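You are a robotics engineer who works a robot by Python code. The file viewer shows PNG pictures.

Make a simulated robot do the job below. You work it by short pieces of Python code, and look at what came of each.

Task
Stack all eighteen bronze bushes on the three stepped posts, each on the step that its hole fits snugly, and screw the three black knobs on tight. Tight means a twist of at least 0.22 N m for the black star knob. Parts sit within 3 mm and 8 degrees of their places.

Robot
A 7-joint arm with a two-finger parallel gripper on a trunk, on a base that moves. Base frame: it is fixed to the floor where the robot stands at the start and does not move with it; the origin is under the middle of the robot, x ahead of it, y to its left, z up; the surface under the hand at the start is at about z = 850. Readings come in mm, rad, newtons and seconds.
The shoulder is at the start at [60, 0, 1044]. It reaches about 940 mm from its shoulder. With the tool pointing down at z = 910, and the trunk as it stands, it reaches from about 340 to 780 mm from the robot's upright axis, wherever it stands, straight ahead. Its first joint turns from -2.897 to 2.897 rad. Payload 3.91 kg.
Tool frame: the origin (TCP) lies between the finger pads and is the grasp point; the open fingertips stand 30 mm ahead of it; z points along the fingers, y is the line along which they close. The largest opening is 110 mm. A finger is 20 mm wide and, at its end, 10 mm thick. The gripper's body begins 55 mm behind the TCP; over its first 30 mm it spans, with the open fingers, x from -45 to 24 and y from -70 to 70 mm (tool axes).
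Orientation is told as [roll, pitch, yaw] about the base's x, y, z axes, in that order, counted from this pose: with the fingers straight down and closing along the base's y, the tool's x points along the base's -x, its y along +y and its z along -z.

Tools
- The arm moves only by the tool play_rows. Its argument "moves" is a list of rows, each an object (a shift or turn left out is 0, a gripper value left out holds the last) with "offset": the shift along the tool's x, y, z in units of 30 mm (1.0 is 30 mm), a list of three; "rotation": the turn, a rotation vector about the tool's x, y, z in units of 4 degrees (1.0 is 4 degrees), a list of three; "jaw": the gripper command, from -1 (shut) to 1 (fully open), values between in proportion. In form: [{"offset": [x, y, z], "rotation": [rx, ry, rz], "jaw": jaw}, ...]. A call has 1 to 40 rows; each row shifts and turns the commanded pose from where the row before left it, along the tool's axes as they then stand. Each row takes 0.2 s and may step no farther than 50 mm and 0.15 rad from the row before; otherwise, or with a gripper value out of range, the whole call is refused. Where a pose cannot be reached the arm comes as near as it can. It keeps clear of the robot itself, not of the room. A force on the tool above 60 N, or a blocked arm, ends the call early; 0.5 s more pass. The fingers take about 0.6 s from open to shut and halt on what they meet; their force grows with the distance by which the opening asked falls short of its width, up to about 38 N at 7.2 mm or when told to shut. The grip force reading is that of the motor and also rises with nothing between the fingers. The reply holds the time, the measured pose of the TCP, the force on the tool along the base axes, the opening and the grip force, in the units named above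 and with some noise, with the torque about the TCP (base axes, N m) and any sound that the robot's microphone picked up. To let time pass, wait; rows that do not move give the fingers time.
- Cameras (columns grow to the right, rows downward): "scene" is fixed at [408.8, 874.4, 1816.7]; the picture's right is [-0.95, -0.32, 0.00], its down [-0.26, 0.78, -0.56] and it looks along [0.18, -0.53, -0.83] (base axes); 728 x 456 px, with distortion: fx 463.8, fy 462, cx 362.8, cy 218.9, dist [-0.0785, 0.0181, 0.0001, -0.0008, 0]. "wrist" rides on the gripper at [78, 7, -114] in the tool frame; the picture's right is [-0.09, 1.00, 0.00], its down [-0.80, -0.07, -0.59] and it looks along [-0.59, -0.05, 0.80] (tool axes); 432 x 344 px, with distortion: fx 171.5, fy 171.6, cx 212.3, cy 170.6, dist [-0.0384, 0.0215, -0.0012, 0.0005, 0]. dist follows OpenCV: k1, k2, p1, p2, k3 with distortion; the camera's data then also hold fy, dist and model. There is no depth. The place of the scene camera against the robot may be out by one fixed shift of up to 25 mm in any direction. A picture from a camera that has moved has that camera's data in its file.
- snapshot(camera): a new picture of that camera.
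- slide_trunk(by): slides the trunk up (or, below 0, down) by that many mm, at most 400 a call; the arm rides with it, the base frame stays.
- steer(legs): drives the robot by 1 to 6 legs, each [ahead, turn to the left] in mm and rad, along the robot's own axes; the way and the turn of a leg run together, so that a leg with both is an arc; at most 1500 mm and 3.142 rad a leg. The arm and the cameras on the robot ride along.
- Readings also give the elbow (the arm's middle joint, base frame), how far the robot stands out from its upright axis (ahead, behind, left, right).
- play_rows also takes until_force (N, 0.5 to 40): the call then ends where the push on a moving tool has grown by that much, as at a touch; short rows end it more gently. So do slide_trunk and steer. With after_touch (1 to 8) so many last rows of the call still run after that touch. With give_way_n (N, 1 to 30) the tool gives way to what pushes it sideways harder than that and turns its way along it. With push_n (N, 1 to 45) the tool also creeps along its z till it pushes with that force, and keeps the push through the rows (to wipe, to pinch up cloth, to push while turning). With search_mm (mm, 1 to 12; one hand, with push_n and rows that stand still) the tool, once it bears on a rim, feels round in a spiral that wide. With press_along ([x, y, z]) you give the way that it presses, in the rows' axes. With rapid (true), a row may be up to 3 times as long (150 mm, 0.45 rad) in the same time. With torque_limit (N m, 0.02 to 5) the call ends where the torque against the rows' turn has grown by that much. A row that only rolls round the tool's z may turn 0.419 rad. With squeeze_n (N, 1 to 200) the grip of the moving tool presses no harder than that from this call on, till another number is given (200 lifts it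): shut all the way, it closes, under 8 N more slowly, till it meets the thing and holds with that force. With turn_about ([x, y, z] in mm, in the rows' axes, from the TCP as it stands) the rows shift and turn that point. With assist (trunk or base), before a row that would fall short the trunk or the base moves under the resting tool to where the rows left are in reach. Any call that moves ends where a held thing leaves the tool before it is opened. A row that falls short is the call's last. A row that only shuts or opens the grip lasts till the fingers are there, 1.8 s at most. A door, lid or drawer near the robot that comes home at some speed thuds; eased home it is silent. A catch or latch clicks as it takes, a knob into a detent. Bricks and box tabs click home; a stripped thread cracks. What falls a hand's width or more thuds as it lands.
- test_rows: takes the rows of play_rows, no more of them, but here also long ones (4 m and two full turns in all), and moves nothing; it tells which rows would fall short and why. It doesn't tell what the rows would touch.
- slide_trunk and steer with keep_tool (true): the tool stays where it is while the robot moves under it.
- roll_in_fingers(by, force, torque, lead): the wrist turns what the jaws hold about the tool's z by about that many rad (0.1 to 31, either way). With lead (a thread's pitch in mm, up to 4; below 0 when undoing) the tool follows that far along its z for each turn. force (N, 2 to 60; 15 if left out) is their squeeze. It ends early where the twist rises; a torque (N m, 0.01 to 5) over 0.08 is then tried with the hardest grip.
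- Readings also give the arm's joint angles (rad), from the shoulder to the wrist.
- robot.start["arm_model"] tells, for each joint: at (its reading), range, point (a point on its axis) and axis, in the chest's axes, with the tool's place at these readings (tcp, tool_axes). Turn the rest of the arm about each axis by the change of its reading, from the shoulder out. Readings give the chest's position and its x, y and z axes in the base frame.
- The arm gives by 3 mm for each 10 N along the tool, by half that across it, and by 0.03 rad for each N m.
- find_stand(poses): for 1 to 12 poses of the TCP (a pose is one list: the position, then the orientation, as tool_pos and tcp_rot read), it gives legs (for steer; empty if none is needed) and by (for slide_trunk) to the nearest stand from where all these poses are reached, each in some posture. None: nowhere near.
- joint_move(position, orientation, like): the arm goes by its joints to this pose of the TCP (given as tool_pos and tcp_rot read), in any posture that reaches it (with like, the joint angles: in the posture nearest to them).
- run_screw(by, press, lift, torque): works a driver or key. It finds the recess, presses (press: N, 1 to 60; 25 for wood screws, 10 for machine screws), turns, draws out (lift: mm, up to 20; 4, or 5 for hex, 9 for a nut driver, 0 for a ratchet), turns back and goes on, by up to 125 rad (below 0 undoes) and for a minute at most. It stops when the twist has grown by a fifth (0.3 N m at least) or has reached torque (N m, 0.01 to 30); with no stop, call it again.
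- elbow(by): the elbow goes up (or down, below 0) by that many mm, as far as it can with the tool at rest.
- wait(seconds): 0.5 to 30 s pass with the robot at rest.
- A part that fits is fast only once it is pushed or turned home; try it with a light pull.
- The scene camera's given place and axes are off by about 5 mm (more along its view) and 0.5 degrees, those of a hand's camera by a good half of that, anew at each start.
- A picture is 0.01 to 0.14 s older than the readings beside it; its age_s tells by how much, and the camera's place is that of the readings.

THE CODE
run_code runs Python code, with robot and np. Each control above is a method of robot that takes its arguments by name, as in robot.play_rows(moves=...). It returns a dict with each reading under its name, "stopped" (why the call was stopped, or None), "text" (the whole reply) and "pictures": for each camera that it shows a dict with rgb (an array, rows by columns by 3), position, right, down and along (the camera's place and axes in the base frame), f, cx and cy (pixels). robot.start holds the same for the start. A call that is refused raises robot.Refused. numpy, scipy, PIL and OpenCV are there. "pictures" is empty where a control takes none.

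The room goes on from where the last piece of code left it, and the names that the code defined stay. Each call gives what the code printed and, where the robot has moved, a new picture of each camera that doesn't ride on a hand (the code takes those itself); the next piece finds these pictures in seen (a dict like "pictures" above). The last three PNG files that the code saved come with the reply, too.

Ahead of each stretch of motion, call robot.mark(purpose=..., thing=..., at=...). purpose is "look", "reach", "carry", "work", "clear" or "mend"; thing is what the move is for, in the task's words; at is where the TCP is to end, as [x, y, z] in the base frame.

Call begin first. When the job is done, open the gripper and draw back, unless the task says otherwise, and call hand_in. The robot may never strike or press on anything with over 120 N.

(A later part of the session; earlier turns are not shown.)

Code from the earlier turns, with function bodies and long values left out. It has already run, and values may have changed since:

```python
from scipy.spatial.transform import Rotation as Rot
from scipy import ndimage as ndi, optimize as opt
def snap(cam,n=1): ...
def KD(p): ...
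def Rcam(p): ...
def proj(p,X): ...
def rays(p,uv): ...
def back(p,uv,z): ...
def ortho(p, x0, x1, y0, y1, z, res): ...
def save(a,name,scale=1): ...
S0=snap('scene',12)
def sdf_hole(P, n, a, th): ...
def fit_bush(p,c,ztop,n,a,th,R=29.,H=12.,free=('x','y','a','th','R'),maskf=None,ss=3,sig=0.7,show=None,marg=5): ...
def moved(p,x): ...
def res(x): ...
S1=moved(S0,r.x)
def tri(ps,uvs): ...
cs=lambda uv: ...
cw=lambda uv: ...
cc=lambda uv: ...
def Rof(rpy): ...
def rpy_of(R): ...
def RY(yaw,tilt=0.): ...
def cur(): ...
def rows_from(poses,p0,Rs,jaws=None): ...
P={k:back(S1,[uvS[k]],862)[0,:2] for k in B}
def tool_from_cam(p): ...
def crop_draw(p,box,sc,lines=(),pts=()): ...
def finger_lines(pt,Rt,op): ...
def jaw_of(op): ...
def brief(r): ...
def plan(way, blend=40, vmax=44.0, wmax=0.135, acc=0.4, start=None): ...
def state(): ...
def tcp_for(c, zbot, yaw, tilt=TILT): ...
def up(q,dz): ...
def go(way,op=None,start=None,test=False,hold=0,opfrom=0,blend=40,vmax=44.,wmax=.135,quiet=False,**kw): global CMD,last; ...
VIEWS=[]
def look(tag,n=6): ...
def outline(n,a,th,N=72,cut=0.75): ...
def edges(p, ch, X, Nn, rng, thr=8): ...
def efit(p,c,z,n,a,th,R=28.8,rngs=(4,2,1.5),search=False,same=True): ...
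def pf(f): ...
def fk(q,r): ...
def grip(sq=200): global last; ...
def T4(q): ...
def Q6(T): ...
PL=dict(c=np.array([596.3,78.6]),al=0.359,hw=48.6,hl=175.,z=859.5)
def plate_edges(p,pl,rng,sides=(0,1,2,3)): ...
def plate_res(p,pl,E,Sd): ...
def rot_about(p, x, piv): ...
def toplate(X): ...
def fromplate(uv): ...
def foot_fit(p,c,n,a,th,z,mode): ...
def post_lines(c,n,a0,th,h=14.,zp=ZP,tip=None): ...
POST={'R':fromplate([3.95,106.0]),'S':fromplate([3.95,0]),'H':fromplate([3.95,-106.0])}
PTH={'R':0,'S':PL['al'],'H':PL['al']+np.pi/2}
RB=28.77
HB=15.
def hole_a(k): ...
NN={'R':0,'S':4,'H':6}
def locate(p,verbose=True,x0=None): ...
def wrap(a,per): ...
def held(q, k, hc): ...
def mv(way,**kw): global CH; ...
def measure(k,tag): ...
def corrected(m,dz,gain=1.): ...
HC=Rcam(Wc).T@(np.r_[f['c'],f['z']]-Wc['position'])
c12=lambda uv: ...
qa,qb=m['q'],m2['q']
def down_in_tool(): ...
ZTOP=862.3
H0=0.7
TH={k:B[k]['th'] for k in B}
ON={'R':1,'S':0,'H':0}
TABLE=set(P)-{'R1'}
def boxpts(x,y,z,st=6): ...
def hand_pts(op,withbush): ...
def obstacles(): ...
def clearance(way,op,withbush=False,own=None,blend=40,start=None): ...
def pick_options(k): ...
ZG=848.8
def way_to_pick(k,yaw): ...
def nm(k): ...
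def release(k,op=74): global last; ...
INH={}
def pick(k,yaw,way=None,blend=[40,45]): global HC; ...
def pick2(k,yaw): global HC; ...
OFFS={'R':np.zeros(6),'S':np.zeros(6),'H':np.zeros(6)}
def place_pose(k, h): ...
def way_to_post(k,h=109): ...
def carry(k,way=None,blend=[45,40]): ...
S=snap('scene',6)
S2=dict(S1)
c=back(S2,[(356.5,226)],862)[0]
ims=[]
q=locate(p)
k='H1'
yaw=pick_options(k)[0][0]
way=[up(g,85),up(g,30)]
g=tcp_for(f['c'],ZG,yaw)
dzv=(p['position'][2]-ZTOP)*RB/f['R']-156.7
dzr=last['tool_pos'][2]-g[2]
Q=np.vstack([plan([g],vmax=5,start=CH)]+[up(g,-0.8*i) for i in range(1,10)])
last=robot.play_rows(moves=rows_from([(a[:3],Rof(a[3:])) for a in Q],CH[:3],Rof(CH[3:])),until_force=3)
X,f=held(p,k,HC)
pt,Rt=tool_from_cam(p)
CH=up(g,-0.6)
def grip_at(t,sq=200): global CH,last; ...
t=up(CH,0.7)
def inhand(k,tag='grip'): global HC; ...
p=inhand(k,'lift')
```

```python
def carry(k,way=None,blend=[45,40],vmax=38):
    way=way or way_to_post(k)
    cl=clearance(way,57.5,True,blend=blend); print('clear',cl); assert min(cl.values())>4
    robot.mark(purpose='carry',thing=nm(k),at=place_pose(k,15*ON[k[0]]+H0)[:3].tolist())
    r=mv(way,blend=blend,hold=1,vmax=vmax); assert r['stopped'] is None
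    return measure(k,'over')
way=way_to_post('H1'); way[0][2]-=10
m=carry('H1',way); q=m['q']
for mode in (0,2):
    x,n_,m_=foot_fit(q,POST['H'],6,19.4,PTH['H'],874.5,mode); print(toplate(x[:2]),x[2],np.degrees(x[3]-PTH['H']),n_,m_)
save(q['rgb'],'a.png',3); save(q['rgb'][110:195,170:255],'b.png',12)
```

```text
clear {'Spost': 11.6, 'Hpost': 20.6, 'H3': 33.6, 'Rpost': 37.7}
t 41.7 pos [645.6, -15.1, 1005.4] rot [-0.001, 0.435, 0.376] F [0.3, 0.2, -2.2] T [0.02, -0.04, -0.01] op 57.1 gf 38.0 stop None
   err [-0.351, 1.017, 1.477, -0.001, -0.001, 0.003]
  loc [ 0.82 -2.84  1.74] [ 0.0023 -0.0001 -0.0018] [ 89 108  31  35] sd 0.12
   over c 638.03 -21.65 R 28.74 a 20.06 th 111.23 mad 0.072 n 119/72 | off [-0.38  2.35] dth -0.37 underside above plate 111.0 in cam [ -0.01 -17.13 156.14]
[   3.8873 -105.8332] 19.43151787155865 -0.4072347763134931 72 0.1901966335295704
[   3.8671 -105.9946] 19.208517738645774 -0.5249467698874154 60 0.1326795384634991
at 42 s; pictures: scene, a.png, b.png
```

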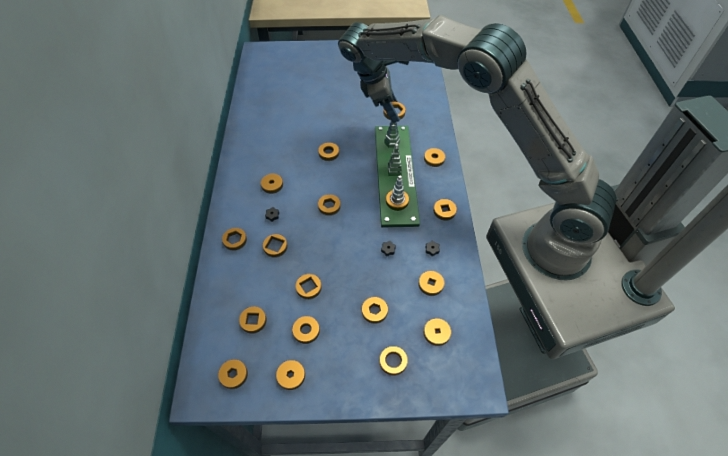

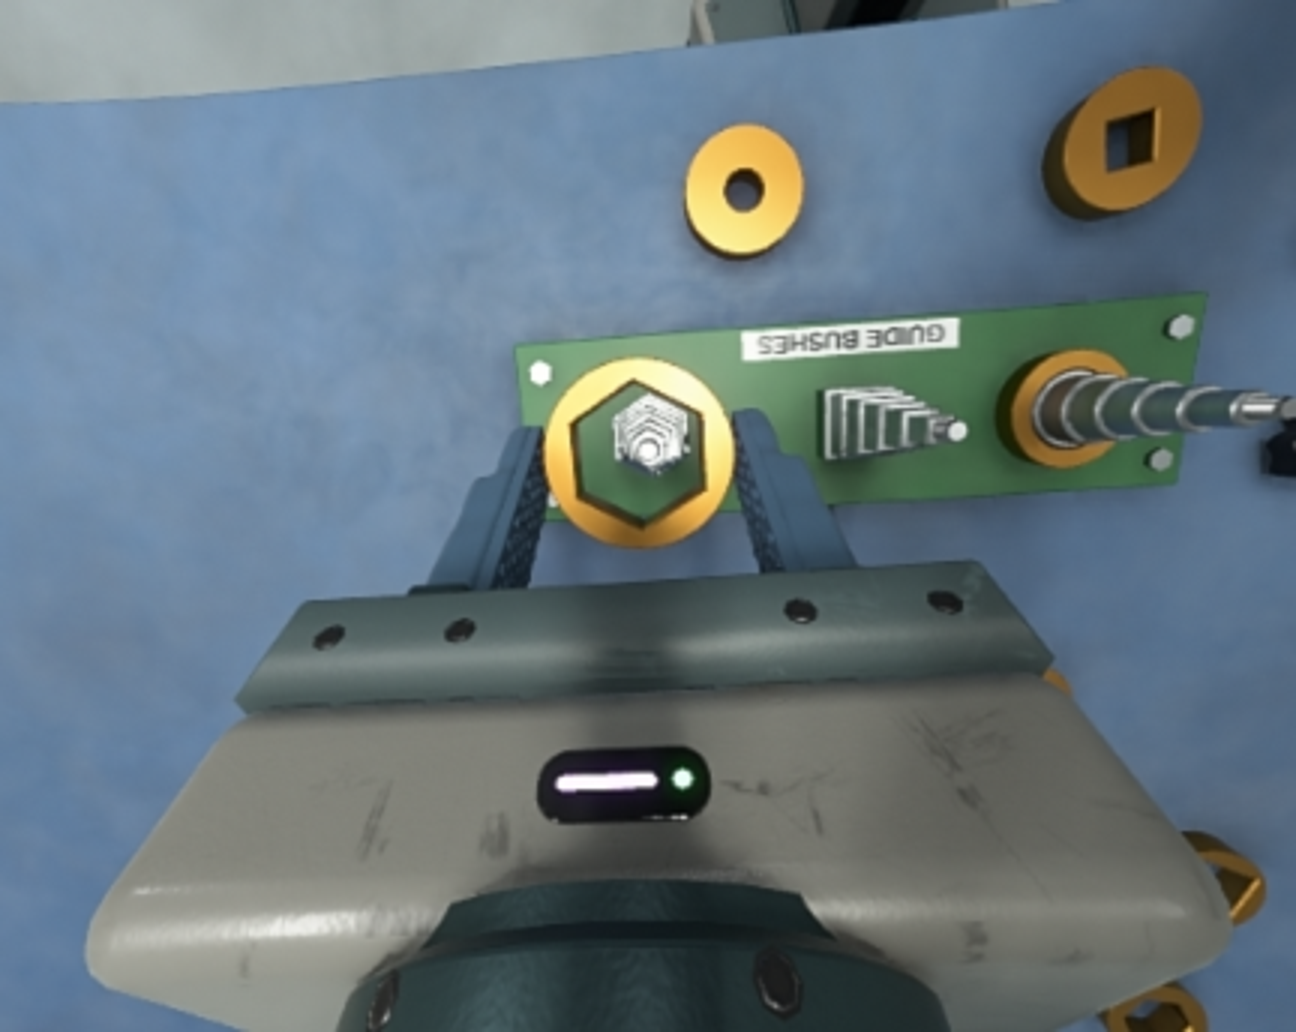

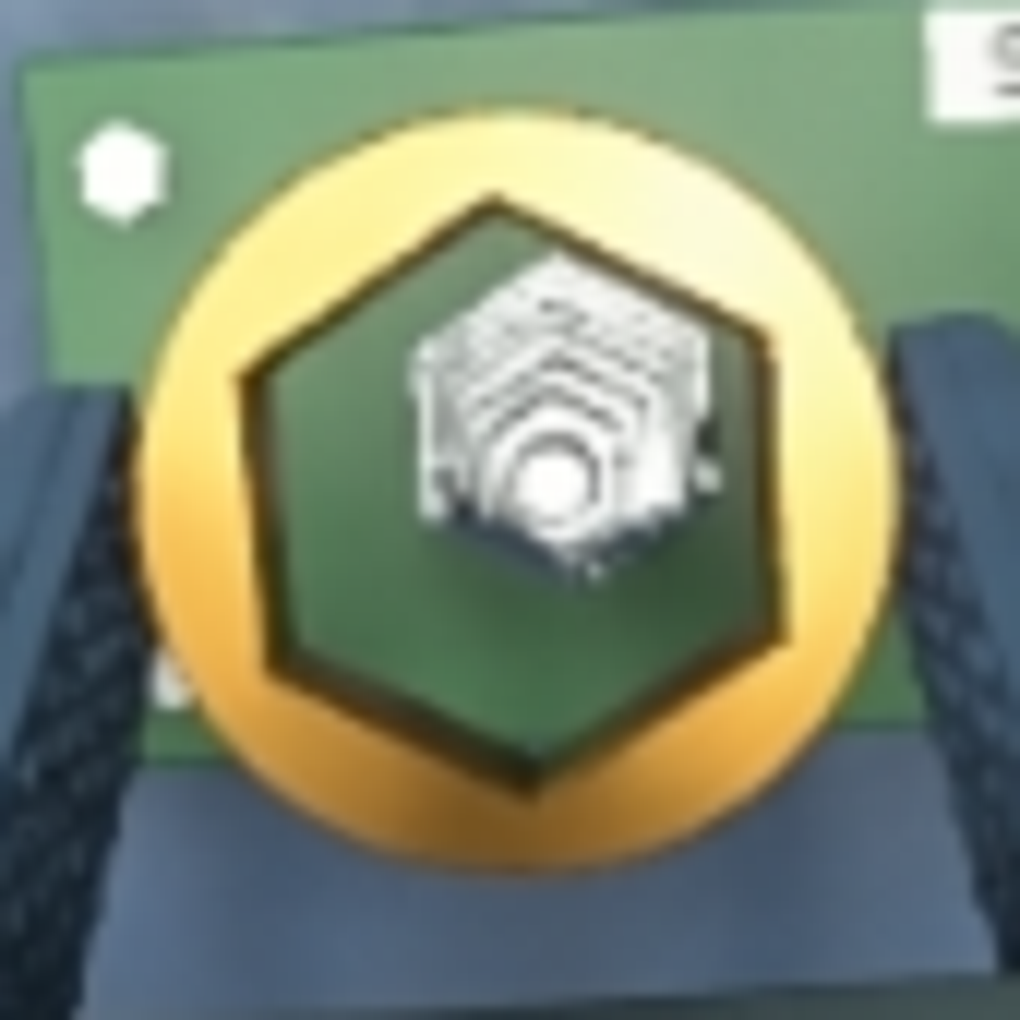

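```python
POST={'R':fromplate([3.9,105.9]),'S':fromplate([3.9,0]),'H':fromplate([3.9,-105.9])}
STEP=14.8
def near(k,m,gap=4.5):
    hs=H0+STEP*(ON[k[0]]+1)+gap
    t=corrected(m,hs-m['h']); w1=t.copy(); w1[2]=CH[2]-min(20,max(2,m['h']-104+15*(4-ON[k[0]])))
    r=mv([w1,t],vmax=25,blend=min(15,(m['h']-hs)/4),hold=1,quiet=True); assert r['stopped'] is None
    return measure(k,'near')
def insert(k,m,v=2.4,uf=5):
    global CH
    seat=H0+STEP*ON[k[0]]
    t=corrected(m,seat-m['h']-3.5); w1=t.copy(); w1[2]=CH[2]-.7; z0=CH[2]
    Q=np.vstack([w1,plan([t],vmax=v,start=w1)])
    global last
    last=robot.play_rows(moves=rows_from([(a[:3],Rof(a[3:])) for a in Q],CH[:3],Rof(CH[3:])),until_force=uf); brief(last)
    m2=measure(k,'seat'); CH=t.copy()
    if last['stopped']: CH[2]=z0-(m['h']-m2['h'])
    m2['ok']=abs(m2['h']-seat)<2.2; print('SEATED' if m2['ok'] else 'NOT seated',round(m2['h']-seat,1))
    save(m2['q']['rgb'],'a.png',2)
    if m2['ok']: ON[k[0]]+=1
    return m2
m=near('H1',m); assert np.linalg.norm(m['d'])<2
m=insert('H1',m)
```

```text
loc [ 0.08 -3.55  2.15] [0.0017 0.0002 0.0023] [98 76  0 53] sd 0.08
   near c 638.47 -19.49 R 28.80 a 20.04 th 110.95 mad 0.072 n 120/72 | off [-0.87  0.26] dth -0.09 underside above plate 18.9 in cam [  0.02 -17.06 155.86]
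t 46.2 pos [644.3, -12.8, 894.6] rot [-0.001, 0.437, 0.368] F [0.2, -0.8, 0.3] T [0.01, 0.07, -0.02] op 57.1 gf 37.8 stop stopped in row 12: the force on the tool changed by as much as was asked; the commanded pose now lies on the row's line, as far along as the tool got
  loc [-0.38 -2.45  0.79] [ 0.0006 -0.0003  0.0011] [ 0 66  0 63] sd 0.07
   seat c 637.20 -19.64 R 28.86 a 20.19 th 110.84 mad 0.075 n 119/56 | off [0.43 0.41] dth 0.02 underside above plate 1.3 in cam [  0.04 -16.91 155.52]
SEATED 0.6
at 46 s; pictures: scene, a.png
```

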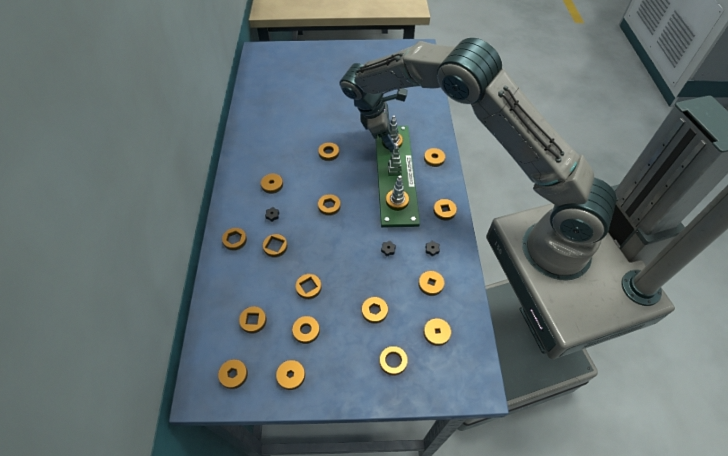

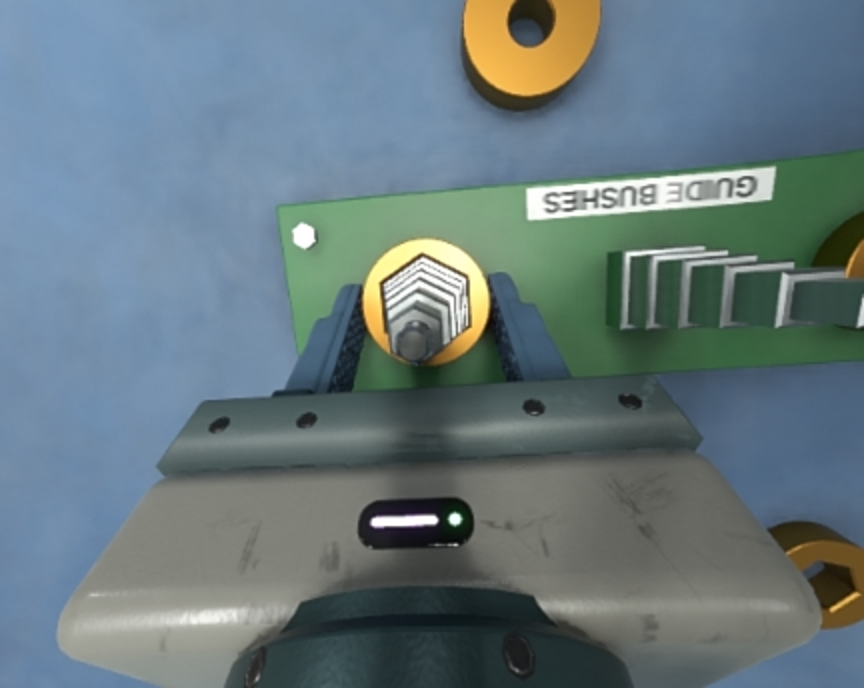

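```python
ZG=849.7
def pick2(k,yaw):
    p=look('pre'+k,4); n=NN[k[0]]
    f=efit(p,P[k],ZTOP,n,hole_a(k),TH[k],rngs=(6,2,1.5),search=True); print('  pre',pf(f),(f['c']-P[k]).round(1))
    assert abs(f['R']-RB)<.8 and abs(f['a']*RB/f['R']-hole_a(k))<.7 and f['mad']<.25
    pt,Rt=tool_from_cam(p); e=rpy_of(Rt)
    if n: yaw=yaw+wrap(f['th']-TH[k],2*np.pi/n)
    g=tcp_for(f['c'],ZG,yaw); g[:2]+=CH[:2]-pt[:2]
    dzv=(p['position'][2]-ZTOP)*RB/f['R']-157.6; dzr=last['tool_pos'][2]-g[2]; print('  down by picture %.1f by reading %.1f'%(dzv,dzr))
    g[2]=CH[2]-(.65*dzv+.35*dzr); g[5]-=wrap(e[2]-CH[5],2*np.pi)
    cl=clearance([g],74); print('  clear',cl); assert min(cl.values())>2
    r=mv([g],vmax=20); assert r['stopped'] is None and abs(r['contact_force'][2])<4
    grip(); assert 56<last['opening']<58.5
    inhand(k)
release('H1')
pick('S1',pick_options('S1')[0][0])
m=carry('S1'); q=m['q']
for mode in (0,2):
    x,n_,m_=foot_fit(q,POST['S'],4,17.6,PTH['S'],874.5,mode); print(toplate(x[:2]),x[2],np.degrees(x[3]-PTH['S']),n_,m_)
save(q['rgb'],'a.png',3); save(q['rgb'][110:195,170:255],'b.png',8)
```

```text
t 46.8 pos [644.4, -13.0, 894.6] rot [-0.002, 0.438, 0.367] F [0.3, -0.1, 0.1] T [0.02, 0.04, 0.04] op 74.3 gf 0.0 stop None
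clear {'Hpost': 5.5, 'S1': 25.1, 'Spost': 27.5, 'H2': 36.5}
t 50.5 pos [801.3, 408.4, 916.3] rot [-0.004, 0.439, 1.519] F [-0.2, -0.2, -0.5] T [0.0, -0.01, 0.0] op 74.3 gf 0.0 stop None
   err [-0.98, 0.501, -1.315, -0.004, 0.003, -0.003]
  pre c 802.59 401.53 R 28.59 a 18.36 th 87.39 mad 0.050 n 120/72 [0.7 2.6]
  down by picture 33.8 by reading 33.7
  clear {'S1': 7.3, 'H2': 21.2, 'K3': 48.6, 'S2': 57.6}
t 51.8 pos [800.7, 409.7, 883.3] rot [-0.002, 0.44, 1.527] F [0.0, 0.7, 0.0] T [-0.03, -0.01, 0.0] op 74.3 gf 0.1 stop None
   err [-2.511, -0.063, -0.552, -0.002, 0.004, -0.001]
t 52.5 pos [800.8, 409.6, 883.6] rot [0.001, 0.436, 1.528] F [0.1, -0.3, 0.7] T [0.05, 0.06, -0.02] op 57.3 gf 38.3 stop None
  held c 801.42 401.62 R 28.42 a 18.25 th -2.64 mad 0.069 n 120/72 HC [  0.13 -16.51 158.09] from tcp [ -7.9    0.11 -22.36] th in hand -0.25
clear {'Spost': 21.8, 'H2': 28.8, 'K3': 46.3, 'Rpost': 51.0}
t 55.9 pos [605.2, 84.0, 1005.6] rot [0.003, 0.433, 0.371] F [-1.1, 0.6, -2.1] T [-0.01, -0.03, 0.0] op 57.3 gf 37.9 stop None
   err [-2.077, 1.477, -0.262, 0.003, -0.003, 0.003]
  loc [ 0.04 -0.86  1.19] [ 0.0008 -0.0007  0.001 ] [ 60 107  64  48] sd 0.12
   over c 599.02 79.87 R 28.73 a 18.53 th 21.17 mad 0.116 n 118/72 | off [ 0.83 -0.14] dth -0.31 underside above plate 110.8 in cam [  0.09 -16.53 158.31]
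[3.9492 0.1793] 17.802166567417952 -0.12022768310806177 54 0.12792437478721652
[3.8278 0.1117] 17.688615281217302 -0.3563366611330722 64 0.11323989193379802
at 56 s; pictures: scene, a.png, b.png
```

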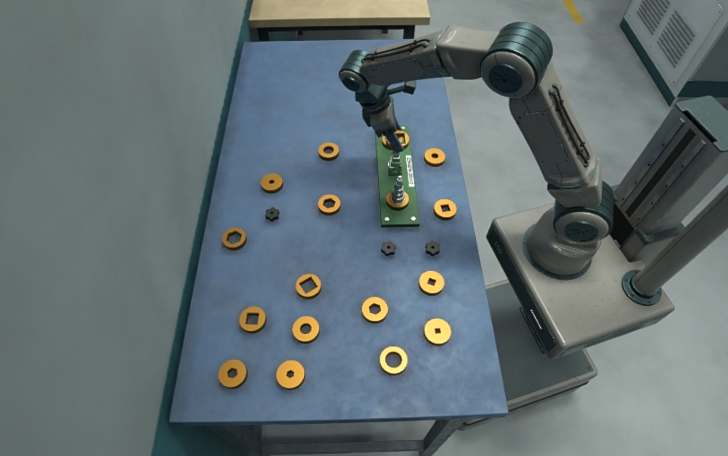

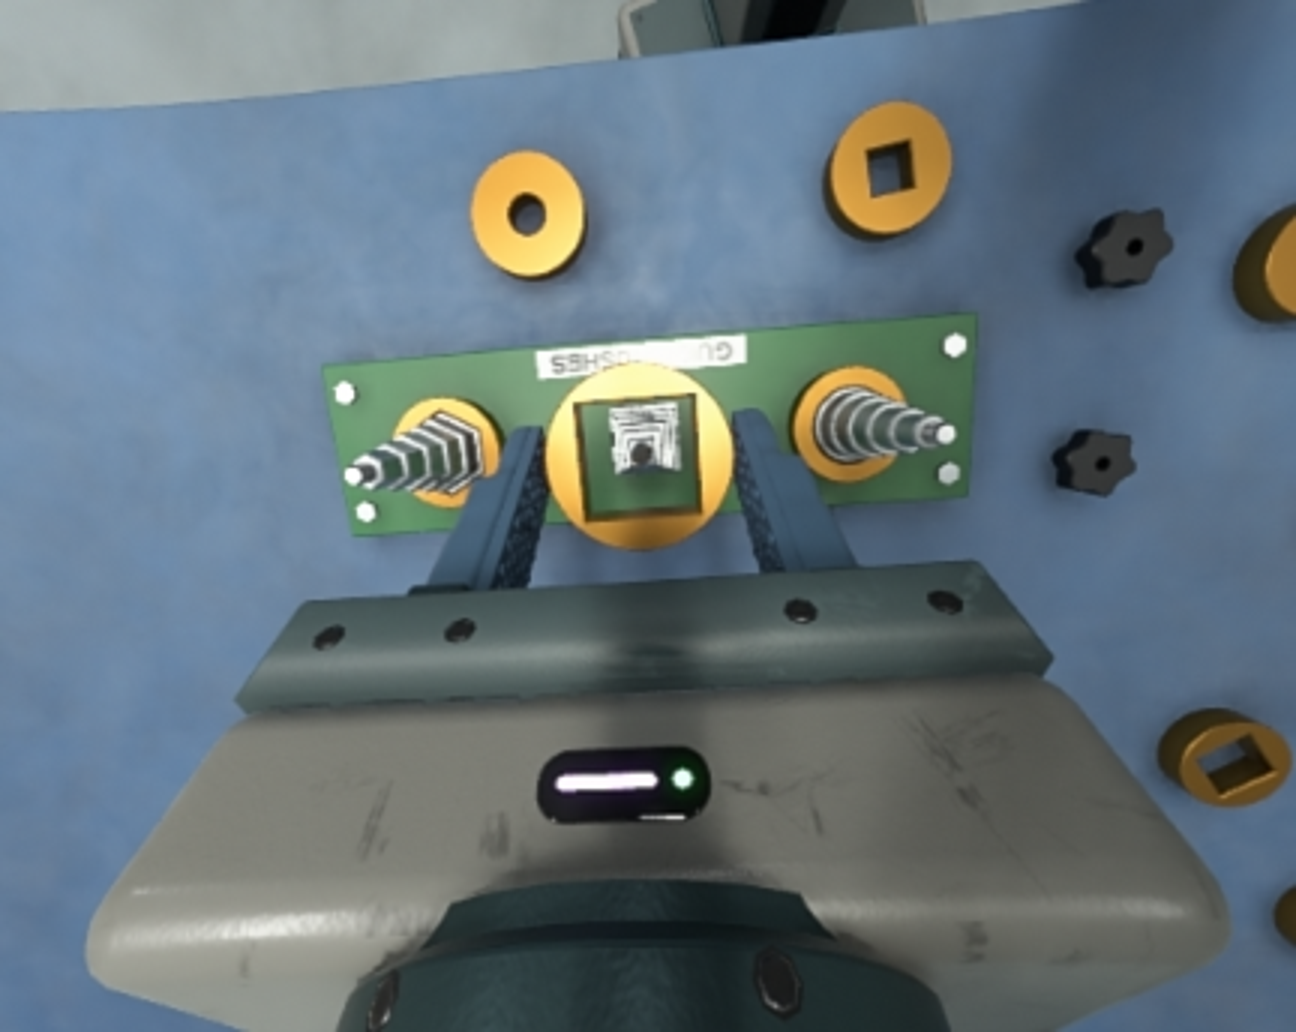

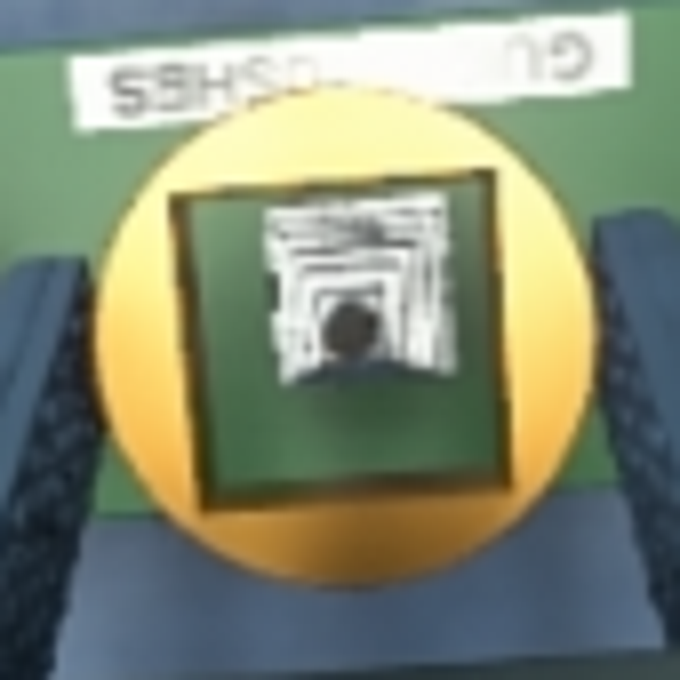

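```python
def hole_a(k): return (18.45 if k[0]=='S' else 20.0)-2.53*(int(k[1])-1)
LB=np.array([-29.5,-45.0,56.,-56.])  # u max, u min, v max, v min
def label_edges(p,rng):
    im=p['rgb']*1.0; ch=ndi.spline_filter(im[...,2]*.5+im[...,0]*.5,3)
    U=np.array([np.cos(PL['al']),np.sin(PL['al']),0]); V=np.array([-U[1],U[0],0]); C=np.r_[PL['c'],PL['z']]; E=[];Sd=[]
    for i,(nn,X) in enumerate([(U,C+LB[0]*U+np.arange(LB[3]+3,LB[2]-3,2.5)[:,None]*V),(None,None),(V,C+LB[2]*V+np.arange(LB[1]+2.5,LB[0]-2.5,.4)[:,None]*U),(-V,C+LB[3]*V+np.arange(LB[1]+2.5,LB[0]-2.5,.4)[:,None]*U)]):
        if nn is None: continue
        e,ok=edges(p,ch,X,np.tile(nn,(len(X),1)),rng,thr=25); mm=proj(p,X+nn)-proj(p,X); mm/=np.linalg.norm(mm,axis=1)[:,None]
        f=lambda A,k:ndi.map_coordinates(A,(e+k*mm).T[::-1],order=1,mode='nearest')
        ok&=(f(im[...,0]-im[...,1],3)<-12)&(f(im[...,1]-im[...,2],3)>12)&(f(im[...,2],-1.2)>150)
        E.append(e[ok]); Sd.append(np.full(ok.sum(),i))
    return np.concatenate(E),np.concatenate(Sd)
def label_res(p,E,Sd):
    if not len(E): return np.zeros(0)
    X=toplate(back(p,E,PL['z'])); return np.where(Sd<2,X[:,0],X[:,1])-LB[Sd]
QS=[locate(v,False) for v in VIEWS if v['tag'][:4] in('over','near')]
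for it in range(2):
    A=[]
    for q_ in QS:
        E,Sd=label_edges(q_,2.5); r_=label_res(q_,E,Sd); A.append([np.median(r_[Sd==i]) if (Sd==i).any() else np.nan for i in (0,2,3)])
        if it: print(q_['tag'],np.round(A[-1],2),np.bincount(Sd))
    LB[[0,2,3]]+=np.nanmean(A,0)
print(LB)
def locate(p,verbose=True,x0=None):
    piv=np.r_[p['position'][:2],PL['z']]; x=np.array([0,-1.2,.8,0,0,0]) if x0 is None else np.array(x0,float); xp=x.copy()
    for rng in (4,2,1.5):
        q=rot_about(p,x,piv); E,Sd=plate_edges(q,PL,rng); E2,S2_=label_edges(q,rng)
        def fn(y):
            q=rot_about(p,y,piv); return np.r_[plate_res(q,PL,E,Sd),label_res(q,E2,S2_),(y-xp)[:3]/2.0*0.3,y[3:]/0.002*0.3]
        r=opt.least_squares(fn,x,x_scale=[1,1,1,.005,.005,.005],loss='soft_l1',f_scale=.4); x=r.x
    if verbose: print('  loc',x[:3].round(2),x[3:].round(4),np.bincount(Sd,minlength=4),np.bincount(S2_,minlength=4),'sd %.2f'%np.std(r.fun[:-6]))
    q=rot_about(p,x,piv); q['corr']=x; q['sd']=np.std(r.fun[:-6]); return q
m=measure('S1','over')
m=near('S1',m); assert np.linalg.norm(m['d'])<2 and m['q']['sd']<.3
m=insert('S1',m)
```

```text
overR1 [ 0.08 -0.33 -0.19] [43  0 22 22]
overR1 [ 0.1  -0.22 -0.23] [43  0 22 22]
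nearR1 [-0.11 -0.8  -0.91] [43  0 22 22]
overH1 [-0.03  0.17  0.4 ] [43  0 22 22]
nearH1 [-0.15  0.89  0.75] [43  0 22 22]
overS1 [0.09 0.21 0.18] [17  0 22 22]
[-31.4424 -45.      55.8955 -55.9387]
  loc [ 0.12 -1.06  1.18] [0.0023 0.0002 0.001 ] [ 62 107  63  50] [17  0 22 22] sd 0.14
   over c 599.23 79.49 R 28.72 a 18.53 th 21.16 mad 0.116 n 119/72 | off [0.61 0.24] dth -0.30 underside above plate 110.7 in cam [  0.1  -16.53 158.38]
  loc [-0.29 -3.67  0.64] [ 0.0012 -0.0008  0.0002] [100 108  50  35] [43  0 22 22] sd 0.10
   near c 601.55 78.15 R 28.78 a 18.46 th 20.57 mad 0.098 n 120/72 | off [-1.67  1.59] dth 0.29 underside above plate 18.6 in cam [  0.13 -16.5  158.03]
Traceback (most recent call last):
  File "code33", line 35, in <module>
    m=near('S1',m); assert np.linalg.norm(m['d'])<2 and m['q']['sd']<.3
                           ^^^^^^^^^^^^^^^^^^^^^^^^^^^^^^^^^^^^^^^^^^^^
AssertionError
at 58 s; pictures: scene
```

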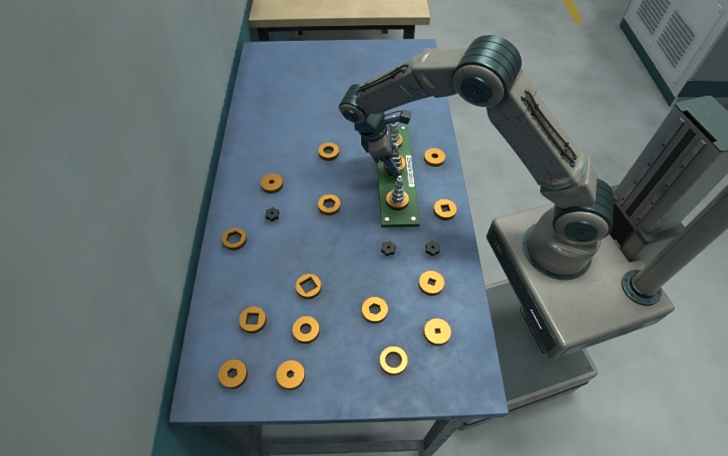

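```python
brief(last); print(CH, rpy_of(tool_from_cam(m['q'])[1]))
VS=[v for v in VIEWS if v['tag'][:4] in('over','near','seat')]; VS=[v for i,v in enumerate(VS) if i==0 or not np.allclose(v['position'],VS[i-1]['position'])]
QS=[locate(v,False) for v in VS]; DD=[(plate_edges(q_,PL,1.5),label_edges(q_,1.5)) for q_ in QS]
EB=0.
def plate_res(p,pl,E,Sd,eb=None):
    X=back(p,E,pl['z'])[:,:2]-pl['c']; U=np.array([np.cos(pl['al']),np.sin(pl['al'])]); V=np.array([-U[1],U[0]])
    return np.choose(Sd,[X@U-pl['hw'],-X@U-pl['hw'],X@V-pl['hl'],-X@V-pl['hl']])-(EB if eb is None else eb)*(p['position'][2]-pl['z'])/171.5
LB0=LB.copy()
def fn(y):
    pl=dict(PL); pl['hw']=y[0]; pl['hl']=175.98-y[1]*1.63; LB[[0,2,3]]=y[2:5]; out=[]
    for i,(v,(a,b)) in enumerate(zip(VS,DD)):
        x=y[11+6*i:17+6*i]; q_=rot_about(v,x,np.r_[v['position'][:2],PL['z']]); dx=x-y[5:11]
        out+=[plate_res(q_,pl,*a,eb=y[1]),label_res(q_,*b),dx[:3]/0.8*.3,dx[3:]/0.0017*.3]
    return np.concatenate(out)
y0=np.r_[PL['hw'],0,LB0[[0,2,3]],np.zeros(6),np.concatenate([q_['corr'] for q_ in QS])]
r=opt.least_squares(fn,y0,x_scale=np.r_[np.ones(5),np.tile([1,1,1,.005,.005,.005],len(VS)+1)]); y=r.x
print(np.std(fn(y0)),np.std(fn(y)),y[:11]); print(y[11:].reshape(-1,6))
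save(m['q']['rgb'][110:195,170:255],'b.png',8)
```

```text
t 57.5 pos [607.8, 83.7, 913.9] rot [0.0, 0.441, 0.365] F [0.5, -0.1, -1.9] T [0.03, 0.0, 0.01] op 57.3 gf 38.3 stop None
[607.9049  82.7206 915.1585   0.       0.4363   0.3632] [0.0035 0.4405 0.3658]
0.14629184472723689 0.12162173971275139 [ 48.085    0.3064 -31.468   55.7416 -55.8423   0.0892  -1.9493   0.2643   0.0023  -0.0031   0.0005]
[[-0.1148  0.0833 -0.3779 -0.0002 -0.0039  0.0002]
 [-0.1192 -1.7006 -0.2381  0.0011 -0.0033  0.0005]
 [ 0.5275 -0.4945 -0.5251  0.0015 -0.0059  0.001 ]
 [-0.7987 -2.5461  0.0156  0.002  -0.0033 -0.0001]
 [ 0.8389 -0.6829 -0.5522  0.0006 -0.0033  0.0011]
 [ 0.8217 -3.0489  1.2587  0.0054 -0.0017 -0.002 ]
 [ 0.1783 -3.8378  1.1817  0.0041 -0.0031  0.0022]
 [-0.2625 -2.4785  0.3271  0.003  -0.0024  0.0007]
 [ 0.0987 -1.0935  1.1713  0.0037 -0.0025  0.0011]
 [-0.2781 -3.6936  0.382   0.0015 -0.0012  0.0003]]
at 58 s; pictures: b.png
```

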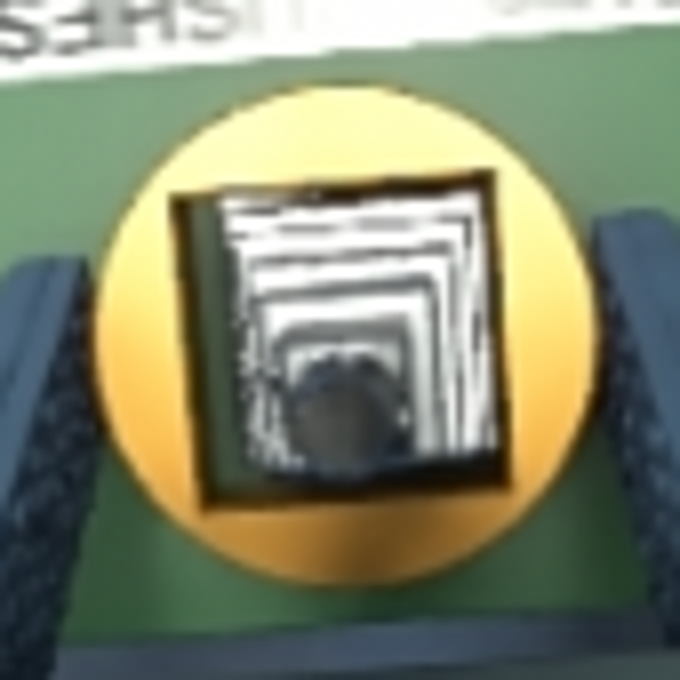

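```python
PL['hw']=y[0]; EB=y[1]; PL['hl']=175.98-EB*1.63; XP=y[5:11].copy()
def locate(p,verbose=True,x0=None):
    piv=np.r_[p['position'][:2],PL['z']]; x=XP.copy() if x0 is None else np.array(x0,float); xp=x.copy()
    for rng in (4,2,1.5):
        q=rot_about(p,x,piv); E,Sd=plate_edges(q,PL,rng); E2,S2_=label_edges(q,rng)
        def fn(y):
            q=rot_about(p,y,piv); return np.r_[plate_res(q,PL,E,Sd),label_res(q,E2,S2_),(y-xp)[:3]/1.2*0.3,(y-xp)[3:]/0.0017*0.3]
        r=opt.least_squares(fn,x,x_scale=[1,1,1,.005,.005,.005],loss='soft_l1',f_scale=.4); x=r.x
    if verbose: print('  loc',x[:3].round(2),x[3:].round(4),np.bincount(Sd,minlength=4),np.bincount(S2_,minlength=4),'sd %.2f'%np.std(r.fun[:-6]))
    q=rot_about(p,x,piv); q['corr']=x; q['sd']=np.std(r.fun[:-6]); return q
c8=lambda uv:(np.array(uv)+.5)/8-.5+[170,110]
for tag,tip in (('overR1',c12((558,503))),('overH1',c12((551,481))),('overS1',c8((352,329)))):
    q_=locate([v for v in VS if v['tag']==tag][0],False); s=tag[4]
    print(tag,[toplate(foot_fit(q_,POST[s],NN[s],hole_a(s+'1')-.7,PTH[s],874.5,mode)[0][:2]) for mode in (0,2)],toplate(back(q_,[tip],962)))
for v in VS:
    if v['tag'][:4]=='seat':
        q_=locate(v,False); X,f=held(q_,v['tag'][4:],HC); print(v['tag'],toplate(X),X[2]-HB-PL['z'])
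m=measure('S1','near')
mv([corrected(m,-1)],hold=1); m=measure('S1','near'); assert np.linalg.norm(m['d'])<1.3
m=insert('S1',m)
```

```text
overR1 [array([  3.6219, 106.0906]), array([  3.676 , 106.0028])] [[  3.4578 106.3172]]
overH1 [array([   3.7509, -106.0601]), array([   3.7339, -106.2275])] [[   3.2496 -106.3343]]
overS1 [array([ 3.8906, -0.0872]), array([ 3.7663, -0.1523])] [[3.1295 0.3984]]
seatR1 [  3.7966 106.1487] 14.19466262293463
seatR1 [  3.859  105.7963] 6.051945475274351
seatR1 [  3.779  105.7831] 0.8382403252859376
seatH1 [   3.4167 -106.2222] 0.9080514801356685
  loc [-0.26 -3.7   0.4 ] [ 0.0014 -0.0005  0.0003] [ 96 107  49  32] [43  0 22 22] sd 0.10
   near c 601.60 78.12 R 28.76 a 18.48 th 20.56 mad 0.100 n 120/72 | off [-1.73  1.62] dth 0.30 underside above plate 18.3 in cam [  0.13 -16.49 158.15]
t 58.3 pos [605.7, 85.6, 914.3] rot [0.0, 0.44, 0.371] F [0.2, -0.2, -2.2] T [0.0, -0.02, 0.0] op 57.3 gf 37.8 stop None
   err [-0.454, 1.219, 0.141, 0.0, 0.004, 0.003]
  loc [ 1.39 -2.42 -0.13] [ 0.0013 -0.0001 -0.0012] [ 90 108  49  33] [38  0 22 22] sd 0.10
   near c 599.87 80.13 R 28.77 a 18.51 th 21.30 mad 0.098 n 120/72 | off [ 0.  -0.4] dth -0.44 underside above plate 17.2 in cam [  0.09 -16.49 158.11]
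t 61.1 pos [605.7, 85.9, 897.3] rot [0.002, 0.437, 0.366] F [0.2, -0.1, 1.5] T [0.02, -0.06, -0.01] op 57.3 gf 38.3 stop stopped in row 12: the force on the tool changed by as much as was asked; the commanded pose now lies on the row's line, as far along as the tool got
  loc [ 1.33 -2.26  0.29] [ 0.0021 -0.0029  0.0021] [  0 108  48  29] [43  0 22 22] sd 0.08
   seat c 599.48 79.72 R 28.83 a 18.65 th 20.71 mad 0.075 n 115/58 | off [0.42 0.01] dth 0.15 underside above plate 1.3 in cam [  0.11 -16.34 157.8 ]
SEATED 0.6
at 61 s; pictures: scene, a.png
```

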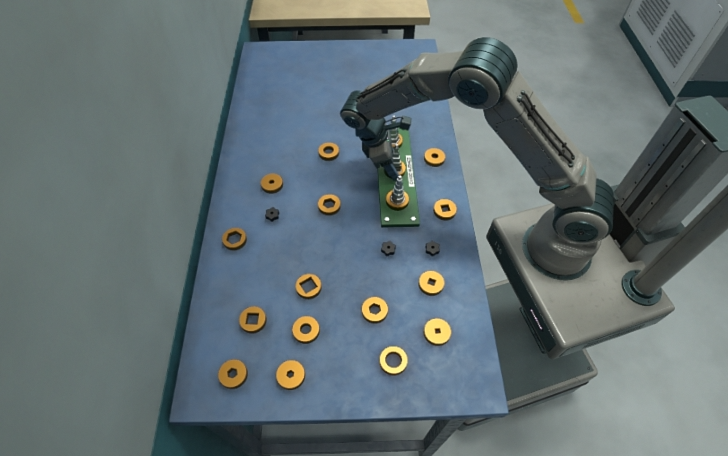

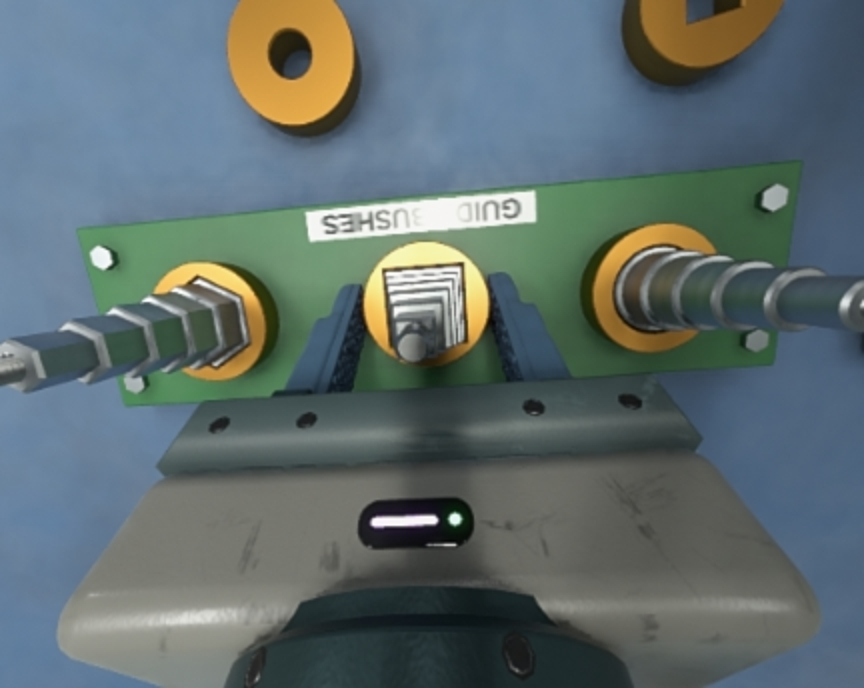

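```python
H0=1.0
def set_posts(h):
    u=3.75-.45*h/102
    POST.update(R=fromplate([u,106.1]),S=fromplate([u,0]),H=fromplate([u,-106.15]))
def way_to_post(k,h=None):
    L_=int(k[1]); h=h or (15*(L_+2)+4 if L_<=4 else 108)
    t=place_pose(k,h); s=CH.copy(); L=np.linalg.norm(s[:2]-t[:2])
    a=up(s,80 if L>260 else 140); b=t.copy(); b[2]=1033
    return [a,b,t]
def place(k,way=None,blend=[45,33]):
    set_posts(15*int(k[1]))
    m=carry(k,way,blend); assert np.linalg.norm(m['d'])<7 and m['q']['sd']<.3 and m['f']['mad']<.25
    OFFS[k[0]][:2]+=.4*m['d']
    m=near(k,m); assert np.linalg.norm(m['d'])<3.5 and m['q']['sd']<.3
    if np.linalg.norm(m['d'])>1.5 or abs(m['dth'])>.03:
        mv([corrected(m,-.8)],hold=1,quiet=True); m=measure(k,'near'); assert np.linalg.norm(m['d'])<1.5
    return insert(k,m)
release('S1'); pick('R2',0.45); m=place('R2')
```

```text
t 61.6 pos [604.6, 83.9, 896.1] rot [0.002, 0.437, 0.366] F [0.0, 0.0, -0.6] T [0.01, 0.01, 0.0] op 74.3 gf 0.0 stop None
clear {'Spost': 5.5, 'Rpost': 9.0, 'R2': 25.1, 'Hpost': 29.5}
t 65.6 pos [455.7, 579.7, 915.0] rot [-0.001, 0.437, 0.452] F [0.0, -0.1, -0.2] T [-0.01, -0.01, -0.02] op 74.3 gf 0.1 stop None
   err [-0.385, -0.205, -2.615, -0.001, 0.001, 0.002]
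  pre c 448.86 577.77 R 28.37 a 17.28 th -0.00 mad 0.067 n 120/72 [0.9 1.8]
  down by picture 34.0 by reading 32.4
  clear {'R2': 7.4, 'H4': 38.0, 'S6': 61.1, 'R4': 93.5}
t 66.8 pos [457.3, 579.8, 882.8] rot [-0.001, 0.437, 0.452] F [0.7, -0.3, -0.2] T [-0.02, -0.02, 0.0] op 74.3 gf 0.1 stop None
   err [0.44, 0.47, -1.353, -0.001, 0.001, 0.004]
t 67.8 pos [456.9, 580.1, 882.7] rot [-0.001, 0.437, 0.452] F [-0.7, 0.0, 0.3] T [0.06, 0.0, 0.0] op 57.4 gf 37.8 stop None
  held c 449.34 576.84 R 28.90 a 17.59 th 0.00 mad 0.070 n 120/72 HC [ -0.03 -17.81 157.09] from tcp [ -9.38   0.06 -21.64] th in hand 0.00
clear {'Rpost': 17.5, 'H4': 45.9, 'Spost': 53.3, 'S6': 57.0}
t 71.6 pos [569.0, 182.5, 958.9] rot [0.003, 0.435, 0.369] F [0.0, 0.2, -2.3] T [-0.01, -0.06, -0.01] op 57.4 gf 38.0 stop None
   err [-1.628, 0.432, -1.234, 0.003, -0.001, 0.005]
  loc [-0.25 -1.39  0.47] [ 0.0005 -0.0035  0.0004] [ 96 107  52  20] [39  0 22 22] sd 0.14
   over c 559.76 178.33 R 28.80 a 17.63 th 0.00 mad 0.076 n 120/72 | off [2.08 0.45] dth 0.00 underside above plate 63.6 in cam [ -0.05 -17.71 156.97]
  loc [ 0.09 -2.07  0.14] [ 0.0005 -0.0035 -0.0007] [106  96  56   2] [42  0 22 22] sd 0.10
   near c 562.77 178.51 R 28.83 a 17.63 th 0.00 mad 0.070 n 120/72 | off [-0.9   0.27] dth 0.00 underside above plate 34.9 in cam [ -0.02 -17.7  156.77]
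t 75.6 pos [570.5, 183.9, 912.9] rot [0.003, 0.435, 0.369] F [0.4, 0.3, -1.5] T [0.04, -0.03, 0.0] op 57.4 gf 37.9 stop stopped in row 12: the force on the tool changed by as much as was asked; the commanded pose now lies on the row's line, as far along as the tool got
  loc [-0.22 -2.43  1.13] [ 0.0011 -0.0039 -0.0005] [105  84  66   0] [43  0 22 22] sd 0.10
   seat c 562.28 178.90 R 28.84 a 17.78 th -0.00 mad 0.069 n 120/66 | off [-0.4  -0.13] dth 0.00 underside above plate 16.0 in cam [ -0.05 -17.68 156.71]
SEATED 0.2
at 76 s; pictures: scene, a.png
```

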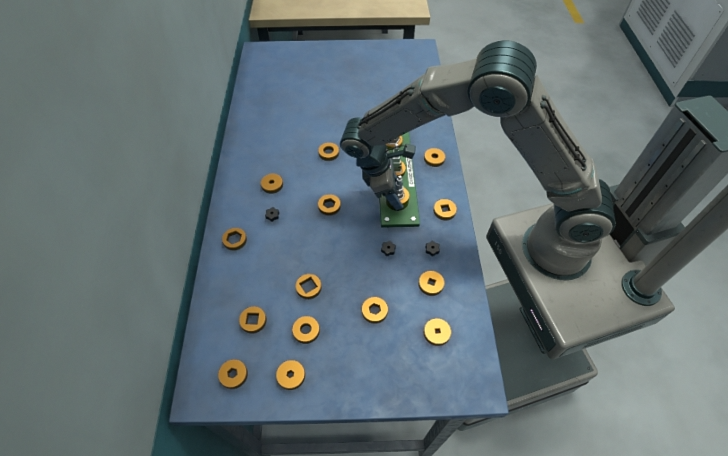

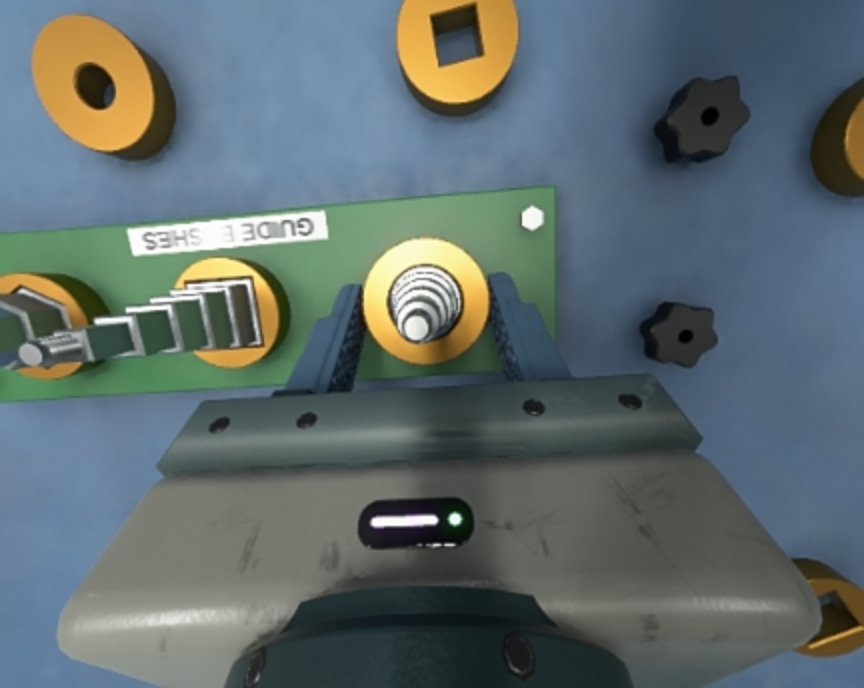

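```python
ZTR=1016.; STEP=14.9
release('R2'); pick('S2',pick_options('S2')[0][0]); m=place('S2')
for yaw,_,_ in pick_options('H2'):
    way,g=way_to_pick('H2',yaw); print(yaw,clearance(way,74,blend=[40,45])); go(way,start=CH,test=True,blend=[40,45])
```

```text
t 75.9 pos [570.6, 183.9, 912.9] rot [0.002, 0.434, 0.367] F [-0.6, 0.2, 0.6] T [0.0, 0.03, 0.02] op 74.5 gf 0.0 stop None
clear {'Rpost': 8.0, 'S2': 25.1, 'Spost': 31.5, 'R4': 43.3}
t 79.0 pos [689.4, 478.8, 915.9] rot [0.001, 0.435, 0.913] F [-0.1, -0.9, -0.4] T [-0.01, 0.0, -0.01] op 74.5 gf 0.0 stop None
   err [1.088, -2.031, -1.715, 0.001, -0.001, -0.003]
  pre c 683.27 475.53 R 28.53 a 15.91 th 53.14 mad 0.077 n 120/72 [0.4 1.8]
  down by picture 33.6 by reading 33.3
  clear {'S2': 5.9, 'R4': 23.6, 'S3': 64.8, 'H4': 87.9}
t 80.2 pos [685.7, 484.4, 883.0] rot [-0.002, 0.436, 0.931] F [-0.2, -0.4, 0.6] T [0.02, 0.03, -0.02] op 74.5 gf 0.0 stop None
   err [-2.231, 0.062, -1.122, -0.002, -0.0, 0.002]
t 81.1 pos [685.6, 484.0, 883.1] rot [0.0, 0.435, 0.931] F [0.3, -0.5, 0.3] T [-0.04, 0.06, -0.01] op 57.4 gf 37.6 stop None
  held c 681.48 478.43 R 28.76 a 16.08 th 53.24 mad 0.062 n 120/72 HC [  0.02 -17.22 157.28] from tcp [ -8.74   0.08 -21.72] th in hand -0.09
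clear {'Spost': 14.6, 'R4': 28.8, 'Rpost': 31.4, 'Hpost': 53.6}
t 85.0 pos [607.1, 84.8, 959.6] rot [0.0, 0.438, 0.37] F [-0.2, 0.8, -2.0] T [0.0, -0.06, -0.02] op 57.4 gf 37.7 stop None
   err [-0.73, 2.083, -0.599, 0.0, 0.002, 0.004]
  loc [ 1.13 -1.68  1.08] [ 0.0024 -0.002  -0.0007] [ 77 108  44  37] [26  0 22 22] sd 0.13
   over c 600.33 79.27 R 28.75 a 16.08 th 21.38 mad 0.102 n 120/72 | off [-0.73  0.36] dth -0.52 underside above plate 64.2 in cam [  0.04 -17.24 157.41]
  loc [-0.37 -2.53  1.35] [ 0.0021 -0.0011 -0.0003] [ 92 108  41  31] [30  0 22 22] sd 0.12
   near c 599.41 78.51 R 28.76 a 16.09 th 20.80 mad 0.087 n 120/72 | off [0.19 1.12] dth 0.06 underside above plate 35.5 in cam [  0.08 -17.2  157.34]
t 89.1 pos [606.1, 84.4, 912.6] rot [0.0, 0.437, 0.362] F [-0.1, 0.2, -1.9] T [0.0, -0.02, 0.02] op 57.4 gf 37.4 stop stopped in row 12: the force on the tool changed by as much as was asked; the commanded pose now lies on the row's line, as far along as the tool got
  loc [-0.4  -2.14 -0.02] [ 0.003  -0.0002  0.    ] [ 95 108  49  31] [36  0 22 22] sd 0.10
   seat c 599.58 80.12 R 28.80 a 16.16 th 20.96 mad 0.078 n 120/67 | off [ 0.05 -0.49] dth -0.10 underside above plate 16.3 in cam [  0.05 -17.19 157.14]
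SEATED 0.4
2.865 {'Spost': 6.7, 'H2': 25.1, 'Rpost': 26.8, 'Hpost': 32.5}
24 every row is in reach
-2.371 {'Spost': 6.7, 'H2': 25.1, 'Rpost': 26.8, 'Hpost': 32.5}
26 every row is in reach
at 89 s; pictures: scene, a.png
```

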